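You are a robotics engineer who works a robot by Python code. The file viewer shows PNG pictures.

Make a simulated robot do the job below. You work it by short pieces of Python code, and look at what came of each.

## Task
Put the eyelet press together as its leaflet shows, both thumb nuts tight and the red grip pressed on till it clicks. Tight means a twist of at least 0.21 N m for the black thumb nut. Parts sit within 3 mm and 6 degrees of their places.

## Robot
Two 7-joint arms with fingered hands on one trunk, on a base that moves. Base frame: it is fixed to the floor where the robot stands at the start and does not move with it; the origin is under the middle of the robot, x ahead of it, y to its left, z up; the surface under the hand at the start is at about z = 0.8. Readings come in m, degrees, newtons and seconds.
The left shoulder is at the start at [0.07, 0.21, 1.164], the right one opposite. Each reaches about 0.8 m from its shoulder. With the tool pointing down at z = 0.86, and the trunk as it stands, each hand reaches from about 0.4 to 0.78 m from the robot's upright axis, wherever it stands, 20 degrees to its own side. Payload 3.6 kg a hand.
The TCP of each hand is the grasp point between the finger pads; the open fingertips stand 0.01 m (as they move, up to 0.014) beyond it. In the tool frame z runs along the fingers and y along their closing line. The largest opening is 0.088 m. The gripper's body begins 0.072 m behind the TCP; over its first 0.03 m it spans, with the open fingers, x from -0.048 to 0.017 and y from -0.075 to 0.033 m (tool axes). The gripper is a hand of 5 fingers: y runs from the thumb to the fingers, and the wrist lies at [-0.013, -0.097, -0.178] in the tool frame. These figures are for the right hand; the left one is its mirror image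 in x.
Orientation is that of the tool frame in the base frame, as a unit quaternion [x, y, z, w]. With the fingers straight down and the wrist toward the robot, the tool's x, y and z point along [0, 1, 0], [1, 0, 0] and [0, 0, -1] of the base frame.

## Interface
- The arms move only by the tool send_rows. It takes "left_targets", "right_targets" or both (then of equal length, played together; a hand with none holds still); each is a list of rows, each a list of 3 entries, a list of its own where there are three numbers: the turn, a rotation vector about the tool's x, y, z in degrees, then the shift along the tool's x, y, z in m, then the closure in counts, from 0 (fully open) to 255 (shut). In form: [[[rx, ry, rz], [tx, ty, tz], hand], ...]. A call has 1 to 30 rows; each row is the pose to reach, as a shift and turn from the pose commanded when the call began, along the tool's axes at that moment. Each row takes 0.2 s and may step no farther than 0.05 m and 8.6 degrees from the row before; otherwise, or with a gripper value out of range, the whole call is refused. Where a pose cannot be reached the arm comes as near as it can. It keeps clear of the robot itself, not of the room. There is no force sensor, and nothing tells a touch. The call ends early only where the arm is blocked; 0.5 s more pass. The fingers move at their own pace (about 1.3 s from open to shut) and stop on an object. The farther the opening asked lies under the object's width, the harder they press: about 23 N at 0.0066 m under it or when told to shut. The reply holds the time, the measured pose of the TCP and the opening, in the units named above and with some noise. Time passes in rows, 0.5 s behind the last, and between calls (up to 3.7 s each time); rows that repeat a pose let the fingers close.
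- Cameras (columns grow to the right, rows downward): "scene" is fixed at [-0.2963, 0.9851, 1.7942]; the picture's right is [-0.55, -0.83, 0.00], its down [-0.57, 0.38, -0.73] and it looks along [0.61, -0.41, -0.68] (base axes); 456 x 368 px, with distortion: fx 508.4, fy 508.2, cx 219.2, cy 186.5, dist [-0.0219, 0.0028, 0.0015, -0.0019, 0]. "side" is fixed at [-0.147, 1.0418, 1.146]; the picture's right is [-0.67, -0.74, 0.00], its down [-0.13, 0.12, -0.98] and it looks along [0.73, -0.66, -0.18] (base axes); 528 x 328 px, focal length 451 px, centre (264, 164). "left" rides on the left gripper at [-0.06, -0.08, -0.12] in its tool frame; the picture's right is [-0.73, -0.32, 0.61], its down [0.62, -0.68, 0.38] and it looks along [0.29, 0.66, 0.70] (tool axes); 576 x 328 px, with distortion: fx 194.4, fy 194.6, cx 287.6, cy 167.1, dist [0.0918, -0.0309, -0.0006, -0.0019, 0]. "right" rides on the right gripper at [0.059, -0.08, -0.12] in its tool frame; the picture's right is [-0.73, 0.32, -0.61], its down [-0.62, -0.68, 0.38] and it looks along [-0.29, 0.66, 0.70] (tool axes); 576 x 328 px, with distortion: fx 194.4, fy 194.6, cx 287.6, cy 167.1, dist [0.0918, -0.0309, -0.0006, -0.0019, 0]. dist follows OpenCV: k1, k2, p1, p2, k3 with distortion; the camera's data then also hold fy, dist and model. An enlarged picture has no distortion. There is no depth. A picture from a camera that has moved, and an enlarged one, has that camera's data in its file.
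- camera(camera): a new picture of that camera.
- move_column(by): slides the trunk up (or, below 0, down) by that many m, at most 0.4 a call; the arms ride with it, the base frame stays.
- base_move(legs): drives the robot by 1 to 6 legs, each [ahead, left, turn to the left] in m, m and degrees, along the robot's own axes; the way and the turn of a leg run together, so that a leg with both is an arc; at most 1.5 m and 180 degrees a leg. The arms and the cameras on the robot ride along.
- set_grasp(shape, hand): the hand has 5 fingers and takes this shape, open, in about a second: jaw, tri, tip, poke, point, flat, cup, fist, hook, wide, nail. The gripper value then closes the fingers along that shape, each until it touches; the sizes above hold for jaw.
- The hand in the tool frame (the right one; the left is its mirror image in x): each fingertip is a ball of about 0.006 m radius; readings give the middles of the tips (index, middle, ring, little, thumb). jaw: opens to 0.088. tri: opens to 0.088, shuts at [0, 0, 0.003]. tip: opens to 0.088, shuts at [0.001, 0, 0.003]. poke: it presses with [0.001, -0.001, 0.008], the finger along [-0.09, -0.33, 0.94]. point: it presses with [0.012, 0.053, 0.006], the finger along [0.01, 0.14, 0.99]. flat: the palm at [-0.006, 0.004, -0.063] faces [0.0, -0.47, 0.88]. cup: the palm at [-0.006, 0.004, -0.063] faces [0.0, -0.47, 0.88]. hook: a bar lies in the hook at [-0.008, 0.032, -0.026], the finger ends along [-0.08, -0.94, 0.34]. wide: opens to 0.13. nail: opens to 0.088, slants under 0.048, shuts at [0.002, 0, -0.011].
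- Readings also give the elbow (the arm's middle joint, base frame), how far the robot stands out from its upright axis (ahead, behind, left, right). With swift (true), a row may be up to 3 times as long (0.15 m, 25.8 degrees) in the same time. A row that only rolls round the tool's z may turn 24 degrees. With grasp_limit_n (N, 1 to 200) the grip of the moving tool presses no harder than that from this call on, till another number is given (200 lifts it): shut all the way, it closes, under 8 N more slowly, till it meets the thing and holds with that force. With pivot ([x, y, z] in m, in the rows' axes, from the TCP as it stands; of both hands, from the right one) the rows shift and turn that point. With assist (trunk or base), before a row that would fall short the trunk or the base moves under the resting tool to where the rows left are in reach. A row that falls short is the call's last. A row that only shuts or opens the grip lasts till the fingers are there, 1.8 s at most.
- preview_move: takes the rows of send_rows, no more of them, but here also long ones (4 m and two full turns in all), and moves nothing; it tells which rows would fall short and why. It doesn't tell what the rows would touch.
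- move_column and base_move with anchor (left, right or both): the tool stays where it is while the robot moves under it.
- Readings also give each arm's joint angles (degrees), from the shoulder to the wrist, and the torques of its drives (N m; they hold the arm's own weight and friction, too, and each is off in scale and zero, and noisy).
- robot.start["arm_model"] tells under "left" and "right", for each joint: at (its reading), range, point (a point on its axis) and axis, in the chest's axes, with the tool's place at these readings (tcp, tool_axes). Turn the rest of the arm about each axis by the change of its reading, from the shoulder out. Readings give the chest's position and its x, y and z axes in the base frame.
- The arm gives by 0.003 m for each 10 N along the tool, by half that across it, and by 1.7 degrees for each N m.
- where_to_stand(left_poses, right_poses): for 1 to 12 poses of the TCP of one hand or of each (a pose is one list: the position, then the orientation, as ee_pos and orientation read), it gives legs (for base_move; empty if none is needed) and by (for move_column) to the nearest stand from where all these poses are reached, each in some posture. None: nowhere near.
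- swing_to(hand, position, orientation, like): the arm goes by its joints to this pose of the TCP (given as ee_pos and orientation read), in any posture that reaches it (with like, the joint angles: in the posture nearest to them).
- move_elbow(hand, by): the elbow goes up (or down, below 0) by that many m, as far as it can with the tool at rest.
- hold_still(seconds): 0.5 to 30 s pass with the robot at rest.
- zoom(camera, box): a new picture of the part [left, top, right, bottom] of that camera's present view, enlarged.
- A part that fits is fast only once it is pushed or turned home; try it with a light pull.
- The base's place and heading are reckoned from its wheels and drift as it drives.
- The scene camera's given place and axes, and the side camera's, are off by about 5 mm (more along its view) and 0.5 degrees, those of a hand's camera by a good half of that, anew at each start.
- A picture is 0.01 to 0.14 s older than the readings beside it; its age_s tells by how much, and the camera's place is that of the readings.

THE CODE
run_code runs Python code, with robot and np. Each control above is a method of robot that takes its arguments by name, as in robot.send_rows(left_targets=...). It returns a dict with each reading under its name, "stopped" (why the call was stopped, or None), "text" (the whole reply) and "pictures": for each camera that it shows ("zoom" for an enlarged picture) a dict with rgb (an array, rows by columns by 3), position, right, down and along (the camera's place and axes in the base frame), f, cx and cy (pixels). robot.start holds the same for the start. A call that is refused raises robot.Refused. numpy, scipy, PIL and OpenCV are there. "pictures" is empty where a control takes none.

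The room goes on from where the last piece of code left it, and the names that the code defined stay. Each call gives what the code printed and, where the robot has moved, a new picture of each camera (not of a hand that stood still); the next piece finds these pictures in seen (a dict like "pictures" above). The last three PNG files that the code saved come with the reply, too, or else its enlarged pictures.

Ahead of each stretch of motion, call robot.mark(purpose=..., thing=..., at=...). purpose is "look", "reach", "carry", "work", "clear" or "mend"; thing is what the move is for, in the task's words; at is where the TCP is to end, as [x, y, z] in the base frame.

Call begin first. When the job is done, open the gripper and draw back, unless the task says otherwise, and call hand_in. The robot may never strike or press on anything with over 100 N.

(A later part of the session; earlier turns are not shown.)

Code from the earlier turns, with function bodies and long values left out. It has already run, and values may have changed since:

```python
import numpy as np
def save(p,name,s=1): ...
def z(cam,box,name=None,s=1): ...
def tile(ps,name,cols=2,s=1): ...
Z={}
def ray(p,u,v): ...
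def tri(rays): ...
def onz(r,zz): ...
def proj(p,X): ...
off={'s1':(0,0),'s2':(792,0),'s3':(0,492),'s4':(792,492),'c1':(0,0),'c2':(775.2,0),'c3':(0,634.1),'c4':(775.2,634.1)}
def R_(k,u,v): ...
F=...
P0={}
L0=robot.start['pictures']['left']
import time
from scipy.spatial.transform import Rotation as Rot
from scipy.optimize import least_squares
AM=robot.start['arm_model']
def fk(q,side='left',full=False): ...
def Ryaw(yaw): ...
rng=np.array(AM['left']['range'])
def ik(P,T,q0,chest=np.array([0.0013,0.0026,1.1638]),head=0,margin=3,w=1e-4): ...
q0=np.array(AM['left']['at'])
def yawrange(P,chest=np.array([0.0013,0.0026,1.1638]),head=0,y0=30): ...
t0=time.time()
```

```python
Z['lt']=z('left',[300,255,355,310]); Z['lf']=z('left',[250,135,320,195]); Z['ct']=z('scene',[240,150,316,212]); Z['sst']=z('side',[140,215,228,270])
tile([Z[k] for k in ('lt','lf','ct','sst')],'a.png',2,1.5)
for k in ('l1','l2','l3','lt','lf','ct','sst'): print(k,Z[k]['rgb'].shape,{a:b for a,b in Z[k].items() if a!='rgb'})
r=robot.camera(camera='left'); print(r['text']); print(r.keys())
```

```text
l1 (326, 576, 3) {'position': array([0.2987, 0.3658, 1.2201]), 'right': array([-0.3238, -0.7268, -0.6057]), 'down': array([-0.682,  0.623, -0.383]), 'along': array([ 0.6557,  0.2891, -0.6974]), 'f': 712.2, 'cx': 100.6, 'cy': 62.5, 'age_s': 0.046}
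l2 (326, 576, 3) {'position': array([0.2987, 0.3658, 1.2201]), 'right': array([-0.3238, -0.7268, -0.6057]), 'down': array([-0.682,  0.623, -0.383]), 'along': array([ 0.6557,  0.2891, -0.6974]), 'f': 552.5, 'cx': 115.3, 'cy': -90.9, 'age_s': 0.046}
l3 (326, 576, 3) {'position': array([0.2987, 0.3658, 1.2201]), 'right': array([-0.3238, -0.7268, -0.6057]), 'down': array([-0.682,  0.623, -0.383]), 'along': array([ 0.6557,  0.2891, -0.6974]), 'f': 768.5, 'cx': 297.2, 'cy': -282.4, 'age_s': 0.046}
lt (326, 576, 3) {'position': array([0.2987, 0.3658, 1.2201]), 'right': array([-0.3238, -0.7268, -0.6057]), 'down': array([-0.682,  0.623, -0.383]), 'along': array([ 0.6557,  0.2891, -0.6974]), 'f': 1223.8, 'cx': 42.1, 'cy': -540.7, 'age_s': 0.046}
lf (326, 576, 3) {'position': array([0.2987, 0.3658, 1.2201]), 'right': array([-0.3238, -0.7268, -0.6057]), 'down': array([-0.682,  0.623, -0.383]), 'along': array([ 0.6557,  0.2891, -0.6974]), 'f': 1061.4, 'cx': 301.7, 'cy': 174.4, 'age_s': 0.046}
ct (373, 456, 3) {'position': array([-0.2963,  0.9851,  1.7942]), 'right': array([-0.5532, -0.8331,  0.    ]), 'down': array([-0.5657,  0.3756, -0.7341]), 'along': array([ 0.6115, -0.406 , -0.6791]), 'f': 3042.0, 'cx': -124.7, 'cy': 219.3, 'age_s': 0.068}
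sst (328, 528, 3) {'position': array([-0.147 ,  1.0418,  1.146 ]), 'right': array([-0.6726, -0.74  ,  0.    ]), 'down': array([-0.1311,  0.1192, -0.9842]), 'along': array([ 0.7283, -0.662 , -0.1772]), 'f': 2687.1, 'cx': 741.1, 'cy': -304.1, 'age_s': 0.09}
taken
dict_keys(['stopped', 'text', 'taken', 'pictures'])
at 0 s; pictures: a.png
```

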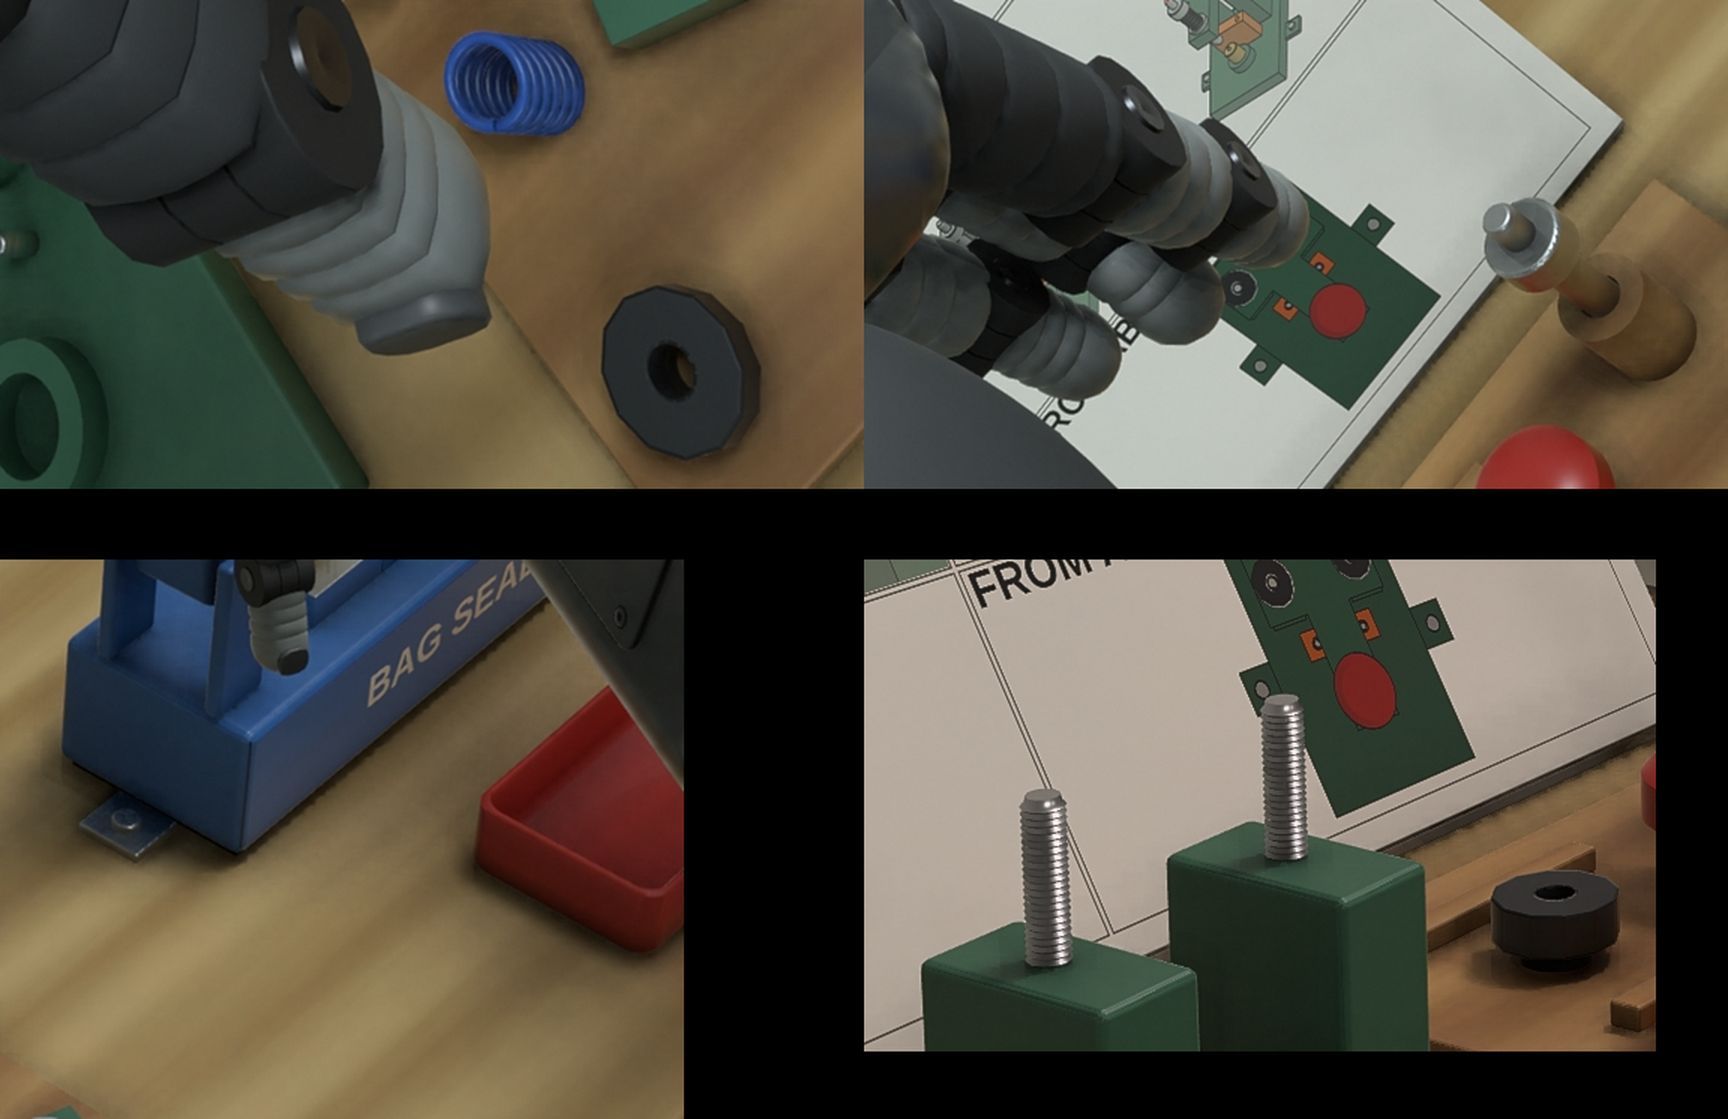

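```python
import cv2
# generic bundle adjustment
VIEW={}  # key -> (cam, posegroup)
OBS=[]   # (viewkey, pointname, u, v, sigma)
KNOWN={} # pointname -> (xyz, sigma)
def camof(k): return VIEW[k][0]
def Rcam(p):
    R=np.array([p['right'],p['down'],p['along']],float); u,_,vt=np.linalg.svd(R); return u@vt
for k in Z:
    VIEW[k]=({'s':'side','c':'scene','l':'left'}[k[0]], 0)
def ob(k,name,u,v,ox=0,oy=0,s=1.0,sig=0.7):
    OBS.append((k,name,(u-ox+0.5)/s,(v-oy+0.5)/s,sig))
for n,v in F.items():
    for k,u,w in v: ob(k,n,u,w,*off[k],s=1.5 if k[0]=='s' else 1.7)
for n,u,v in [('plungtop',277,68),('dietip',457,156),('nut1',223,342),('or1',254,451),('h1',435,372),('hring',640,353)]: ob('l1',n,u,v,0,0,1.5)
for n,u,v in [('h1',1257,79),('h2',1314,198),('hring',1416,65),('or1',1117,140),('or2',1160,194),('nut1',1094,56),('nut2',1311,397),('spring',1229,266),('boardc',1665,139),('htop',1286,251)]: ob('l2',n,u,v,864,0,1.5)
for n,u,v in [('studAtop',130,733),('studAbase',197,731),('studBtop',230,612),('pin1',349,795),('pin2',407,728),('ring',422,843),('baseFR',624,885)]: ob('l3',n,u,v,0,489,1.5,sig=1.2)
ob('c1','studBtop',316,33,0,0,1.7); ob('sst','studBtop',1282,702,864,559.5,1.5); ob('sst','studAtop',1042,795,864,559.5,1.5)
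ob('sst','nut1',1555,892,864,559.5,1.5)
ob('sst','lred',1365,690,864,559.5,1.5); ob('lf','lred',1337,311,864,0,1.5)
ob('sst','lc1',1474,757,864,559.5,1.5); ob('lf','lc1',1441,297,864,0,1.5); ob('c2','lc1',877,235,775.2,0,1.7)
ob('sst','lscr',1433,623,864,559.5,1.5); ob('lf','lscr',1373,224,864,0,1.5); ob('c2','lscr',842,117,775.2,0,1.7)
ob('s2','lcorner',1104,273,792,0,1.5); ob('lf','lcorner',1622,121,864,0,1.5); ob('c2','lcorner',1100,117,775.2,0,1.7,sig=1.5)
def toolR(q): return Rot.from_quat(q).as_matrix()
def tips(st,side='left'):
    return np.array(st[side+'_ee_pos'])+np.array(st[side+'_fingertips'])@toolR(st[side+'_orientation']).T
tl=tips(robot.start);tr=tips(robot.start,'right')
for i,n in enumerate(['i','m','r','l','t']):
    KNOWN['L0'+n]=(tl[i],0.0006); KNOWN['R0'+n]=(tr[i],0.0006)
ob('sh1','L0t',567,396,0,0,1.5,2); ob('sh2','R0t',1297,412,792,0,1.5,2)
ob('ch2','R0t',1212,560,775.2,0,1.7,2); ob('ct','L0t',280,648,0,559.5,1.5,2)
ob('lf','L0m',1174,294,864,0,1.5,2); ob('lf','L0r',1073,352,864,0,1.5,2); ob('lf','L0i',1262,220,864,0,1.5,3)
ob('sh1','L0m',261,392,0,0,1.5,2); ob('sh1','L0i',302,385,0,0,1.5,2); ob('ch1','L0m',270,427,0,0,1.7,2); ob('ch1','L0i',321,405,0,0,1.7,2)
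CAL={c:np.zeros(6) for c in ('scene','side','left')}; PG={}; PT={}
PRI={'scene':[.005,.005,.008]+[np.radians(.5)]*3,'side':[.005,.005,.008]+[np.radians(.5)]*3,'left':[.003,.003,.004]+[np.radians(.3)]*3}
def corr(p,cam,g=None,cal=None,pg=None):
    cal=CAL if cal is None else cal; pg=PG if pg is None else pg
    c=cal[cam].copy()
    if cam=='left' and g in pg: c=c+pg[g]
    R=Rcam(p); R2=Rot.from_rotvec(c[3:]).as_matrix()@R
    q=dict(p); q['position']=np.array(p['position'])+R.T@c[:3]; q['right'],q['down'],q['along']=R2
    return q
def V(k): return corr(Z[k],*VIEW[k])
EXTRA=[]
def solve(verbose=True):
    global CAL,PG,PT
    names=sorted({o[1] for o in OBS}); groups=sorted({VIEW[o[0]][1] for o in OBS if camof(o[0])=='left'},key=str)
    for n in names:
        if n not in PT:
            if n in KNOWN: PT[n]=KNOWN[n][0].copy()
            else: PT[n]=tri([ray(V(o[0]),o[2],o[3]) for o in OBS if o[1]==n])[0]
    cams=list(CAL); x0=np.concatenate([CAL[c] for c in cams]+[PG.get(g,np.zeros(6)) for g in groups]+[PT[n] for n in names])
    keys=sorted({o[0] for o in OBS}); ni={n:i for i,n in enumerate(names)}
    byk={k:[o for o in OBS if o[0]==k] for k in keys}
    def unpack(x):
        cal={c:x[6*i:6*i+6] for i,c in enumerate(cams)}; j=18
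        pg={g:x[j+6*i:j+6*i+6] for i,g in enumerate(groups)}; j+=6*len(groups)
        return cal,pg,x[j:].reshape(-1,3)
    def f(x):
        cal,pg,X=unpack(x); out=[]
        for k in keys:
            p=corr(Z[k],*VIEW[k],cal,pg); os_=byk[k]
            D=(X[[ni[o[1]] for o in os_]]-p['position'])@np.array([p['right'],p['down'],p['along']]).T
            uv=np.array([p['cx'],p['cy']])+p['f']*D[:,:2]/D[:,2:]
            A=np.array([o[2:5] for o in os_]); out.append(((uv-A[:,:2])/A[:,2:3]).ravel())
        for c in cams: out.append(cal[c]/PRI[c])
        for g in groups: out.append(pg[g]/np.array([.0004]*3+[np.radians(.1)]*3))
        for n in names:
            if n in KNOWN: out.append((X[ni[n]]-KNOWN[n][0])/KNOWN[n][1])
        for e in EXTRA: out.append(np.atleast_1d(e(lambda n:X[ni[n]])))
        return np.concatenate(out)
    s=least_squares(f,x0,x_scale=0.001,loss='soft_l1',f_scale=2.0)
    cal,pg,X=unpack(s.x); CAL={c:cal[c].copy() for c in cams}; PG={g:pg[g].copy() for g in groups}
    C=np.linalg.pinv(s.jac.T@s.jac); sd=np.sqrt(np.diag(C))[18+6*len(groups):].reshape(-1,3)
    for n in names: PT[n]=X[ni[n]].copy()
    if verbose:
        for c in cams: print(c,CAL[c][:3],np.degrees(CAL[c][3:]))
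        for o in OBS:
            e=proj(V(o[0]),PT[o[1]])-np.array(o[2:4])
            if np.linalg.norm(e)>2.5*o[4]: print('res',o[0],o[1],np.round(e,1))
    return {n:sd[ni[n]] for n in names}
for a,b in [('studAtop','studBtop'),('studAbase','studBbase'),('pin1','pin2'),('nut1','nut2'),('or1','or2'),('h1','h2'),('h1','htop'),('orbot','hbot'),('hbot','boardc')]:
    EXTRA.append(lambda g,a=a,b=b:(g(a)[2]-g(b)[2])/0.0003)
for a,b in [('studAtop','studAbase'),('studBtop','studBbase'),('orbot','ortop'),('hbot','htop')]:
    EXTRA.append(lambda g,a=a,b=b:(g(a)[:2]-g(b)[:2])/0.0003)
sd=solve()
for n in PT: print(n,PT[n],sd[n]*1000)
```

```text
scene [ 0.0016 -0.0042  0.0065] [ 0.3697 -0.5143  0.3673]
side [0.0009 0.0021 0.003 ] [-0.1918  0.1313  0.0082]
left [-0.0008 -0.0044  0.0027] [-0.0039  0.0707  0.0725]
res l1 plungtop [-3.4 -1.6]
L0i [0.4285 0.4186 1.0994] [0.4902 0.4378 0.4704]
L0m [0.4298 0.4334 1.0984] [0.4826 0.4277 0.5225]
L0r [0.4298 0.4471 1.1016] [0.5913 0.4785 0.5907]
L0t [0.3294 0.4245 1.1   ] [0.5233 0.5249 0.5002]
R0t [0.4167 0.0887 1.0753] [0.5681 0.5876 0.5747]
baseBL [0.4657 0.7457 0.8127] [1.5931 1.6607 1.6243]
baseFR [0.3504 0.6028 0.8127] [1.0973 1.1355 1.434 ]
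boardc [0.363  0.3472 0.8074] [0.8178 0.8747 1.3901]
dietip [0.5286 0.4153 0.8385] [1.1544 0.8592 1.3466]
h1 [0.4661 0.4712 0.8235] [0.9829 0.8398 1.3237]
h2 [0.4062 0.4764 0.8235] [0.8867 0.8298 1.3253]
hbot [0.3947 0.4996 0.8077] [0.9177 0.8659 1.3842]
hring [0.4298 0.4043 0.8278] [0.8614 0.7469 1.3274]
htop [0.3945 0.4998 0.8234] [0.901  0.8541 1.3257]
lc1 [0.6358 0.4976 0.8145] [1.5736 1.1057 1.4794]
lcorner [0.6522 0.4153 0.8056] [1.7119 1.0719 1.5604]
lred [0.6415 0.525  0.8363] [1.5873 1.1489 1.3986]
lscr [0.6538 0.4966 0.8442] [1.601  1.0971 1.3795]
nut1 [0.5321 0.5492 0.8228] [1.2283 1.0653 1.3498]
nut2 [0.3419 0.5203 0.8228] [0.8933 0.9007 1.3327]
or1 [0.4735 0.5475 0.8416] [1.0262 0.9804 1.2735]
or2 [0.439  0.5375 0.8416] [0.9617 0.9419 1.272 ]
orbot [0.4292 0.5415 0.8076] [1.0267 0.9636 1.3951]
ortop [0.4292 0.5414 0.8413] [1.0176 0.9607 1.2863]
pin1 [0.4151 0.6947 0.8265] [1.2533 1.4202 1.4088]
pin2 [0.4245 0.6599 0.8265] [1.2052 1.3255 1.4044]
plungtop [0.5742 0.4456 0.8998] [1.3005 0.9265 1.1631]
ring [0.3888 0.6692 0.8236] [1.2086 1.3326 1.427 ]
spring [0.3976 0.5232 0.8368] [0.917  0.8957 1.2857]
studAbase [0.4485 0.7168 0.8776] [1.2128 1.4609 1.2429]
studAtop [0.4485 0.7167 0.9074] [1.2018 1.4485 1.1354]
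studBbase [0.464  0.6591 0.8778] [1.146  1.2912 1.2413]
studBtop [0.4639 0.659  0.9073] [1.1234 1.275  1.1203]
at 0 s; pictures: none, as the robot has not moved
```

```python
def RV(k,u,v,ox=0,oy=0,s=1.0): return ray(V(k),(u-ox+.5)/s,(v-oy+.5)/s)
def depth(k,X): p=V(k); return (np.array(X)-p['position'])@p['along']
def width(k,px,X,s): 
    p=V(k); d=np.array(X)-p['position']; w=d@p['along']; a=np.arctan2(d@p['right'],w); return px/s/p['f']*w*np.cos(a)
print('sealer base corner',tri([RV('sb',317,866,0,492,1.5),RV('cb',303,1137,0,634,1.7)]))
print('sealer base back',onz(RV('cb',240,1085,0,634,1.7),0.85))
print('pad top back',tri([RV('sh1',199,148,0,0,1.5),RV('cb',234,688,0,634,1.7)]))
print('lever bottom',tri([RV('sb',297,803,0,492,1.5),RV('ch1',482,585,0,0,1.7)]))
print('die d',width('s2',70,PT['dietip'],1.5),width('c2',72,PT['dietip'],1.7))
print('ring in',width('s1',72,PT['ring'],1.5),width('c1',65,PT['ring'],1.7),'out',width('c1',107,PT['ring'],1.7))
print('pin',width('s1',20,PT['pin1'],1.5),'or hole',width('s3',33,PT['or1'],1.5),'stud',width('sst',45,PT['studAtop'],1.5),'head hole',width('s3',42,PT['h2'],1.5))
print('nut',width('s4',136,PT['nut2'],1.5),width('sst',128,PT['nut1'],1.5),'hole',width('s4',41,PT['nut2'],1.5),'spring',width('s3',95,PT['spring'],1.5))
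print('plunger collar',width('s2',85,PT['plungtop'],1.5),'rod',width('s2',42,PT['plungtop'],1.5),'spigot',width('s2',35,PT['plungtop'],1.5),'holder',width('s2',98,PT['plungtop'],1.5))
print('hring out',width('s4',111,PT['hring'],1.5),'in',width('s4',84,PT['hring'],1.5),'bore',width('c4',43,PT['hring'],1.7))
zt=PT['h1'][2]
for n,(u,v) in dict(a=(882,795),b=(1013,744),c=(1061,804),d=(1249,729),e=(1302,795),f=(1116,871),g=(1158,937),h=(1025,990)).items(): print('head',n,onz(RV('c4',u,v,775.2,634.1,1.7),zt))
for n,(u,v) in dict(a=(174,877),b=(215,845),c=(375,950),d=(335,980)).items(): print('or',n,onz(RV('c3',u,v,0,634.1,1.7),PT['or1'][2]))
for u,v in [(118,193),(165,158),(262,220),(212,262),(259,86),(305,52),(399,110),(350,152)]: print('pillar',onz(RV('c1',u,v,0,0,1.7),0.8777))
print('table edge',onz(RV('c4',1310,1266,775.2,634.1,1.7),0.8),onz(RV('c4',1549,1035,775.2,634.1,1.7),0.8))
red=tri([RV('s2',1135,345,792,0,1.5),RV('c2',1071,392,775.2,0,1.7),RV('l1',303,251,0,0,1.5)]);print('red',red,width('s2',157,red[0],1.5),width('s3',96,red[0],1.5))
Z['slf']=z('side',[0,110,240,310]); VIEW['slf']=('side',0); Z['clf']=z('scene',[10,75,200,265]); VIEW['clf']=('scene',0)
print('leaflet',tri([RV('slf',8,38),RV('clf',58,152)]),tri([RV('slf',300,12),RV('clf',327,9)]),tri([RV('slf',117,318),RV('clf',181,364)]))
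# analytic arm
m=AM['left']; AX=np.array(m['axis']);AX/=np.linalg.norm(AX,axis=1)[:,None]; PP=np.array(m['point']); S_=PP[1]; W0=PP[5]; T0=np.array(m['tool_axes']).T; Wt=T0.T@(W0-np.array(m['tcp']))
print('wrist in tool',Wt)
q4s=np.linspace(2,144,143); d4=[np.linalg.norm(Rot.from_rotvec(AX[3]*np.radians(q-m['at'][3])).apply(W0-PP[3])+PP[3]-S_) for q in q4s]; print(np.round(d4[::10],3))
```

```text
sealer base corner (array([0.5133, 0.2814, 0.8584]), [0.007212492409723768, 0.00721249240972385])
sealer base back [0.5898 0.2814 0.85  ]
pad top back (array([0.557 , 0.3294, 1.1685]), [0.0007251703307514136, 0.000725170330751417])
lever bottom (array([0.5382, 0.2669, 0.8976]), [0.0002540109161142355, 0.0002540109161143881])
die d 0.019657965290989732 0.01915029437965234
ring in 0.020703159302020685 0.020721041224371677 out 0.03411002170781184
pin 0.00572358407169868 or hole 0.006780626708366867 stud 0.007485682833339473 head hole 0.00864135275757881
nut 0.02770140374050613 0.02762486062594147 hole 0.008351158480593758 spring 0.018641695550546955
plunger collar 0.02391405459931027 rod 0.011816356390247426 spigot 0.009846963658539522 holder 0.027571498243910662
hring out 0.026760975576689768 in 0.020251549085062527 bore 0.012801502605100644
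head a [0.4811 0.4929 0.8235]
head b [0.4772 0.4486 0.8235]
head c [0.4489 0.4504 0.8235]
head d [0.4435 0.3853 0.8235]
head e [0.4127 0.3882 0.8235]
head f [0.418  0.452  0.8235]
head g [0.3902 0.4565 0.8235]
head h [0.3946 0.4999 0.8235]
or a [0.4799 0.5569 0.8416]
or b [0.4836 0.5427 0.8416]
or c [0.4321 0.5281 0.8416]
or d [0.4292 0.5415 0.8416]
pillar [0.4627 0.7324 0.8777]
pillar [0.4676 0.7136 0.8777]
pillar [0.4281 0.6996 0.8777]
pillar [0.4216 0.7203 0.8777]
pillar [0.4785 0.6744 0.8777]
pillar [0.4835 0.655  0.8777]
pillar [0.4446 0.6415 0.8777]
pillar [0.4376 0.6631 0.8777]
table edge [0.2852 0.4783 0.8   ] [0.3139 0.3707 0.8   ]
red (array([0.5401, 0.4932, 0.8309]), [0.00031254771141358824, 0.00026590974993119873, 9.217940226771721e-05]) 0.042090587443984806 0.02177739360159135
leaflet (array([0.6915, 0.8582, 1.0637]), [0.0005644561307273006, 0.0005644561307272828]) (array([0.7968, 0.4505, 1.0644]), [1.0507885107523835e-05, 1.0507885107471971e-05]) (array([0.5463, 0.819 , 0.8025]), [0.002287515380041955, 0.002287515380041744])
wrist in tool [ 0.0126 -0.0969 -0.1778]
[0.599 0.601 0.598 0.591 0.579 0.563 0.543 0.518 0.49  0.457 0.422 0.383 0.341 0.297 0.25 ]
at 0 s; pictures: 038_zoom.png, 039_zoom.png
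```

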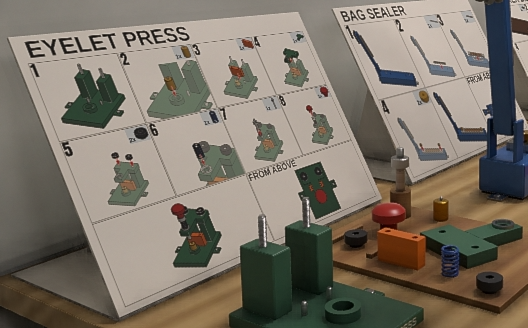

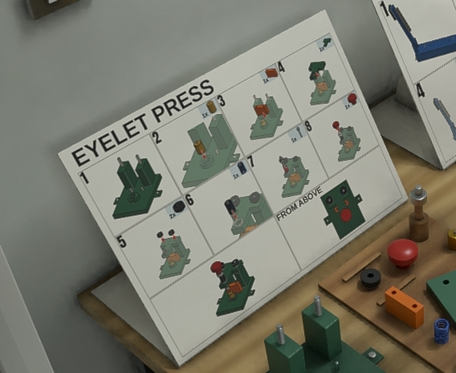

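```python
def rv(a,th): return Rot.from_rotvec(np.multiply.outer(th,a))
def dec3(Rm,a1,a2,a3):
    # R = R(a1,t1)R(a2,t2)R(a3,t3); Rm (N,3,3) -> (2,N,3)
    v=Rm@a3; c=v@a1
    A=a1@a3-(a1@a2)*(a2@a3); B=a1@np.cross(a2,a3); C=c-(a1@a2)*(a2@a3)
    h=np.hypot(A,B); ph=np.arctan2(B,A); d=np.arccos(np.clip(C/h,-1,1)); out=[]
    for sg in (1,-1):
        t2=ph+sg*d; u=rv(a2,t2).apply(a3)
        up=u-np.outer(u@a1,a1); vp=v-np.outer(v@a1,a1)
        t1=np.arctan2(np.cross(up,vp)@a1,(up*vp).sum(1))
        R3=(rv(a1,t1)*rv(a2,t2)).inv()*Rot.from_matrix(Rm); t3=R3.as_rotvec()@a3
        out.append(np.degrees(np.c_[t1,t2,t3]))
    return np.array(out)
AT=np.array(m['at'])
def wrap(q): return (q+180)%360-180
PHI=np.radians(np.arange(-180,180,4.0))
def allik(P,T,chest,head=0,marg=4):
    Rc=Rot.from_euler('z',head,degrees=True).as_matrix(); Pl=Rc.T@(P-chest);Tl=Rc.T@T
    W=Pl+Tl@Wt; D=np.linalg.norm(W-S_)
    if D>0.592 or D<0.25: return np.zeros((0,7)),np.zeros((0,3))
    q4=np.interp(-D,-np.array(d4[15:]),q4s[15:]); R4=Rot.from_rotvec(AX[3]*np.radians(q4-AT[3]))
    w=R4.apply(W0-PP[3])+PP[3]-S_; n=(W-S_)/D
    Ra=Rot.align_vectors([n],[w/np.linalg.norm(w)])[0]; Rs=rv(n,PHI)*Ra
    sh=dec3(Rs.as_matrix(),*AX[:3]); Rw=((Rs*R4).inv()*Rot.from_matrix(Tl@T0.T)).as_matrix(); wr=dec3(Rw,*AX[4:])
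    E=Rs.apply(PP[3]-S_)+S_; Q=[];Es=[]
    for a in sh:
        for b in wr:
            q=wrap(np.c_[a,np.full(len(PHI),q4-AT[3]),b]+AT); ok=((q>rng[:,0]+marg)&(q<rng[:,1]-marg)).all(1)&(E[:,1]>0.17)
            Q.append(q[ok]);Es.append(E[ok]@Rc.T+chest)
    return np.concatenate(Q),np.concatenate(Es)
def yr(P,chest,head=0):
    s=''
    for y in range(-180,181,15):
        Q,E=allik(np.array(P),Ryaw(y),np.array(chest),head); s+='#' if len(Q)>5 else '+' if len(Q) else '.'
    return s
pl=dict(ring=[0.389,0.669,0.835],studA=[0.4485,0.717,0.905],studB=[0.464,0.659,0.905],die=[0.529,0.415,0.83],plung=[0.574,0.446,0.885],head=[0.435,0.44,0.82],nut2=[0.342,0.52,0.82],top=[0.389,0.669,1.0])
for ch in ([0,0,1.164],[0,0,1.064],[0,0,1.264],[0,0.1,1.164],[0,0.1,1.3],[-0.02,0.2,1.164],[-0.02,0.2,1.3],[-0.02,0.2,1.39],[-0.04,0.3,1.35]):
    print(ch,'      -180  -90    0     90   180')
    for k,P in pl.items(): print('   %-22s'%k,yr(P,ch))
```

```text
[0, 0, 1.164]       -180  -90    0     90   180
   ring                   ...........############..
   studA                  .............#######.....
   studB                  ...........##########....
   die                    ......+###########+.+#...
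   plung                  ........#############....
   head                   +....#############+.++##+
   nut2                   ##+...###################
   top                    ..........#############..
[0, 0, 1.064]       -180  -90    0     90   180
   ring                   ..........#############..
   studA                  .............#######.....
   studB                  ...........##########....
   die                    .......###########+.+#...
   plung                  ........#############....
   head                   .....###############++##.
   nut2                   #+....###################
   top                    ...........###########...
[0, 0, 1.264]       -180  -90    0     90   180
   ring                   ............#########....
   studA                  ..............#####......
   studB                  ............########.....
   die                    ........#############....
   plung                  .........###########.....
   head                   .....###################.
   nut2                   ##...####################
   top                    ..........#############..
[0, 0.1, 1.164]       -180  -90    0     90   180
   ring                   .......+################.
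   studA                  .........#############+..
   studB                  ........###############..
   die                    .....############++......
   plung                  ......############.......
   head                   +..+############+.......+
   nut2                   ####################+++##
   top                    ........###############+.
[0, 0.1, 1.3]       -180  -90    0     90   180
   ring                   .........##############..
   studA                  ...........##########....
   studB                  .........#############...
   die                    .......#############+....
   plung                  ........############.....
   head                   #+##################+++##
   nut2                   ###################+++###
   top                    ........################.
[-0.02, 0.2, 1.164]       -180  -90    0     90   180
   ring                   #.....###################
   studA                  ........###############..
   studB                  .......#############+##..
   die                    ....#############+.......
   plung                  ......###########+.......
   head                   ..#############++........
   nut2                   .+#############+.........
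   top                    ......+#############++##.
[-0.02, 0.2, 1.3]       -180  -90    0     90   180
   ring                   #.....###################
   studA                  ........###############..
   studB                  .......################..
   die                    ......#############+.....
   plung                  .......############......
   head                   +#################+++++.+
   nut2                   #################+++++###
   top                    #.....###################
[-0.02, 0.2, 1.39]       -180  -90    0     90   180
   ring                   .........#############...
   studA                  ..........###########....
   studB                  .........############....
   die                    .........########........
   plung                  .........#########.......
   head                   .....################....
   nut2                   #########################
   top                    #....####################
[-0.04, 0.3, 1.35]       -180  -90    0     90   180
   ring                   +...####################+
   studA                  .......################..
   studB                  ......##############+##..
   die                    ........#########........
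   plung                  ........#########........
   head                   ....###############+.....
   nut2                   #################++++####
   top                    #..+#############......+#
at 0 s; pictures: none, as the robot has not moved
```

```python
pl=dict(ring=[0.389,0.669,0.835],orpl=[0.42,0.677,0.84],headpl=[0.418,0.678,0.90],studA=[0.4485,0.717,0.905],studB=[0.464,0.659,0.905],die=[0.529,0.415,0.83],plung=[0.574,0.446,0.885],red=[0.54,0.493,0.83],head=[0.432,0.435,0.82],orp=[0.456,0.542,0.835],nut2=[0.342,0.52,0.82],top=[0.389,0.669,1.0])
for ch,h in (([-0.04,0.2,1.164],0),([-0.07,0.21,1.164],-15),([-0.06,0.24,1.164],-20),([-0.06,0.24,1.23],-20),([-0.08,0.28,1.164],-25)):
    Rc=Rot.from_euler('z',h,degrees=True)
    print(ch,h,'Lsh',Rc.apply([.068,.208,0])+ch,'Rhand',Rc.apply([.466,.089,-.088])+ch,'Lhand',Rc.apply([.379,.424,-.06])+ch)
    print(' '*25+'-180  -90    0     90   180')
    for k,P in pl.items(): print('   %-22s'%k,yr(P,ch,h))
```

```text
[-0.04, 0.2, 1.164] 0 Lsh [0.028 0.408 1.164] Rhand [0.426 0.289 1.076] Lhand [0.339 0.624 1.104]
                         -180  -90    0     90   180
   ring                   ......##############+###.
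   orpl                   ......+################+.
   headpl                 .......################..
   studA                  ........##############+..
   studB                  .......###############+..
   die                    .....############+.......
   plung                  ......###########+.......
   red                    ......############+......
   head                   ..+#############++.......
   orp                    ....+############+.......
   nut2                   .+#############+.........
   top                    .......#############++#..
[-0.07, 0.21, 1.164] -15 Lsh [0.0495 0.3933 1.164 ] Rhand [0.4032 0.1754 1.076 ] Lhand [0.4058 0.5215 1.104 ]
                         -180  -90    0     90   180
   ring                   #....####################
   orpl                   ......+#################.
   headpl                 ......##################.
   studA                  ........###############..
   studB                  .......################..
   die                    ....############++.......
   plung                  ......###########+.+.....
   red                    .....+###########+++#....
   head                   ..+############+.......+.
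   orp                    ....+##############++###.
   nut2                   ##################++++###
   top                    .......#################.
[-0.06, 0.24, 1.164] -20 Lsh [0.075  0.4122 1.164 ] Rhand [0.4083 0.1643 1.076 ] Lhand [0.4412 0.5088 1.104 ]
                         -180  -90    0     90   180
   ring                   #########################
   orpl                   #....####################
   headpl                 #....+###################
   studA                  .......#################.
   studB                  ......#################+.
   die                    ....############+....+...
   plung                  .....############..+#....
   red                    .....###########+.++##...
   head                   ++#############+.......++
   orp                    +...####################+
   nut2                   #############...#########
   top                    ......##################.
[-0.06, 0.24, 1.23] -20 Lsh [0.075  0.4122 1.23  ] Rhand [0.4083 0.1643 1.142 ] Lhand [0.4412 0.5088 1.17  ]
                         -180  -90    0     90   180
   ring                   ##..#####################
   orpl                   #....####################
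   headpl                 #....####################
   studA                  .......#################.
   studB                  ......##################.
   die                    ...+#############++.+#...
   plung                  .....############+++#....
   red                    .....#################...
   head                   ###############+.....++##
   orp                    +..#############++++####+
   nut2                   ###############.......+##
   top                    #....####################
[-0.08, 0.28, 1.164] -25 Lsh [0.0695 0.4398 1.164 ] Rhand [0.38   0.1637 1.076 ] Lhand [0.4427 0.5041 1.104 ]
                         -180  -90    0     90   180
   ring                   #########################
   orpl                   #...#####################
   headpl                 #....####################
   studA                  ......##################.
   studB                  .....+##################.
   die                    ...+############+...++...
   plung                  .....###########+.+#+....
   red                    ....+############++###...
   head                   ++#############........#+
   orp                    +..+####################+
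   nut2                   ############....#########
   top                    ......##################.
at 0 s; pictures: none, as the robot has not moved
```

```python
robot.mark(purpose="reach",thing="eyelet press parts",at=[0.441,0.509,1.102])
r=robot.base_move(legs=[[-0.1016,0.229,-20]]); print(r['text'])
r=robot.set_grasp(shape='tri',hand='left'); print(r['text']); ST=r
```

```text
clock: 2.6
left_ee_pos: [0.4423, 0.5124, 1.1013]
left_orientation: [0.817, 0.576, -0.001, 0.0]
left_gripper_width: 0.0875
left_shape: jaw
left_fingertips: [[-0.0055, 0.0494, 0.002], [0.0091, 0.0507, 0.0023], [0.023, 0.0499, 0.0006], [0.0361, 0.0474, -0.0157], [0.0004, -0.0497, 0.0015]]
left_joint angles: [46.0, 118.3, -36.2, 124.8, 101.6, -54.1, 19.6]
left_joint torques: [2.68, 7.65, 5.2, -2.5, -0.03, 0.49, 0.01]
left_elbow: [0.1017, 0.7042, 1.2727]
right_ee_pos: [0.4103, 0.1668, 1.0774]
right_orientation: [0.819, 0.574, 0.0, -0.001]
right_gripper_width: 0.0876
right_shape: jaw
right_fingertips: [[0.0051, 0.0488, 0.0022], [-0.0092, 0.0493, 0.0029], [-0.0228, 0.05, 0.0001], [-0.0363, 0.0479, -0.016], [-0.0003, -0.0496, 0.0012]]
right_joint angles: [117.9, 6.0, -100.5, 102.2, 78.6, -80.9, 98.1]
right_joint torques: [12.29, 2.28, 5.25, -2.65, -0.38, -0.14, -0.07]
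right_elbow: [0.1957, -0.0765, 1.3032]
trunk travel left (down, up): [-0.7, 0.24]
robot x, y, heading: [-0.0556, 0.2421, -19.7]
stands out: [0.53, 0.267, 0.561, 0.275]
chest position: [-0.055, 0.2418, 1.1639]
chest axes: [[0.9414, -0.3372, -0.002], [0.3372, 0.9414, -0.0012], [0.0023, 0.0005, 1.0]]
clock: 3.5
left_ee_pos: [0.4424, 0.5141, 1.1011]
left_orientation: [0.817, 0.576, -0.001, 0.0]
left_gripper_width: 0.0863
left_shape: tri
left_fingertips: [[-0.0068, 0.0494, 0.0025], [0.0075, 0.0503, 0.0032], [0.0208, -0.0063, -0.0426], [0.0305, -0.0083, -0.0462], [0.0004, -0.0497, 0.0015]]
left_joint angles: [46.0, 118.3, -36.3, 124.8, 101.6, -54.1, 19.6]
left_joint torques: [2.05, 7.16, 5.73, -2.31, -0.13, 0.41, 0.03]
left_elbow: [0.1017, 0.7042, 1.2727]
right_ee_pos: [0.4109, 0.1673, 1.0762]
right_orientation: [0.819, 0.574, 0.0, -0.001]
right_gripper_width: 0.0876
right_shape: jaw
right_fingertips: [[0.0051, 0.0488, 0.0022], [-0.0092, 0.0493, 0.0029], [-0.0228, 0.05, 0.0001], [-0.0363, 0.0479, -0.016], [-0.0003, -0.0496, 0.0012]]
right_joint angles: [117.9, 6.0, -100.5, 102.2, 78.6, -80.9, 98.1]
right_joint torques: [12.34, 2.88, 5.3, -2.37, -0.43, -0.09, -0.11]
right_elbow: [0.193, -0.0768, 1.3043]
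trunk travel left (down, up): [-0.7, 0.24]
robot x, y, heading: [-0.0557, 0.2421, -19.7]
stands out: [0.53, 0.267, 0.561, 0.274]
chest position: [-0.0558, 0.2421, 1.1639]
chest axes: [[0.9414, -0.3372, -0.0018], [0.3372, 0.9414, -0.0018], [0.0023, 0.0011, 1.0]]
at 3 s; pictures: scene, right, left, side
```

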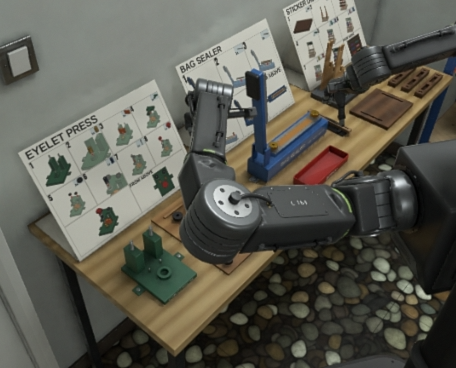

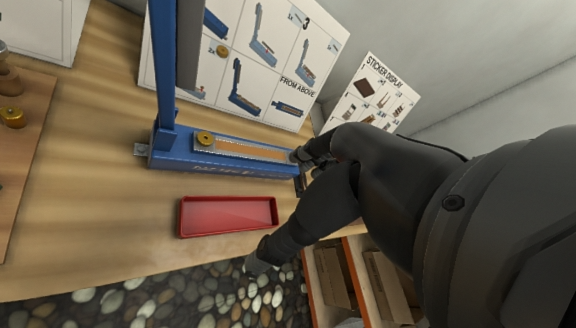

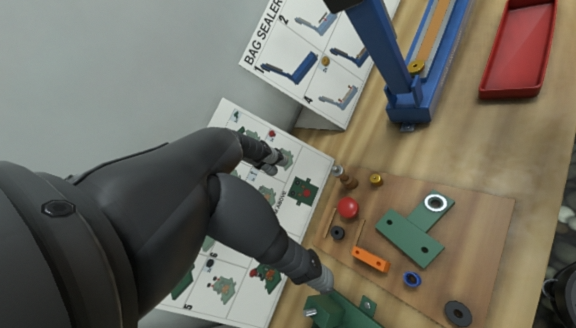

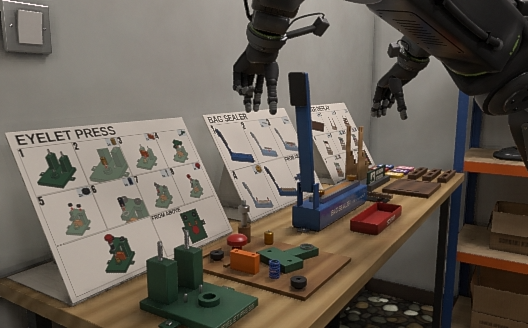

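```python
G=1
def zz(key,cam,box):
    Z[key]=z(cam,box); VIEW[key]=(cam,G); return Z[key]
zz('l5','left',[325,155,425,250]); zz('l6','left',[345,185,485,328]); zz('l7','left',[240,130,330,210]); zz('l8','left',[290,245,430,328])
tile([Z[k] for k in ('l5','l6','l7','l8')],'a.png',2,1.5)
zz('s5','side',[220,50,308,120]); zz('s6','side',[350,60,438,125]); zz('s7','side',[210,0,350,120]); zz('c5','scene',[305,65,381,130])
tile([Z[k] for k in ('s5','s6','s7','c5')],'b.png',2,1.5)
print(Z['l5']['position'])
```

```text
[0.3462 0.4838 1.221 ]
at 3 s; pictures: a.png, b.png
```

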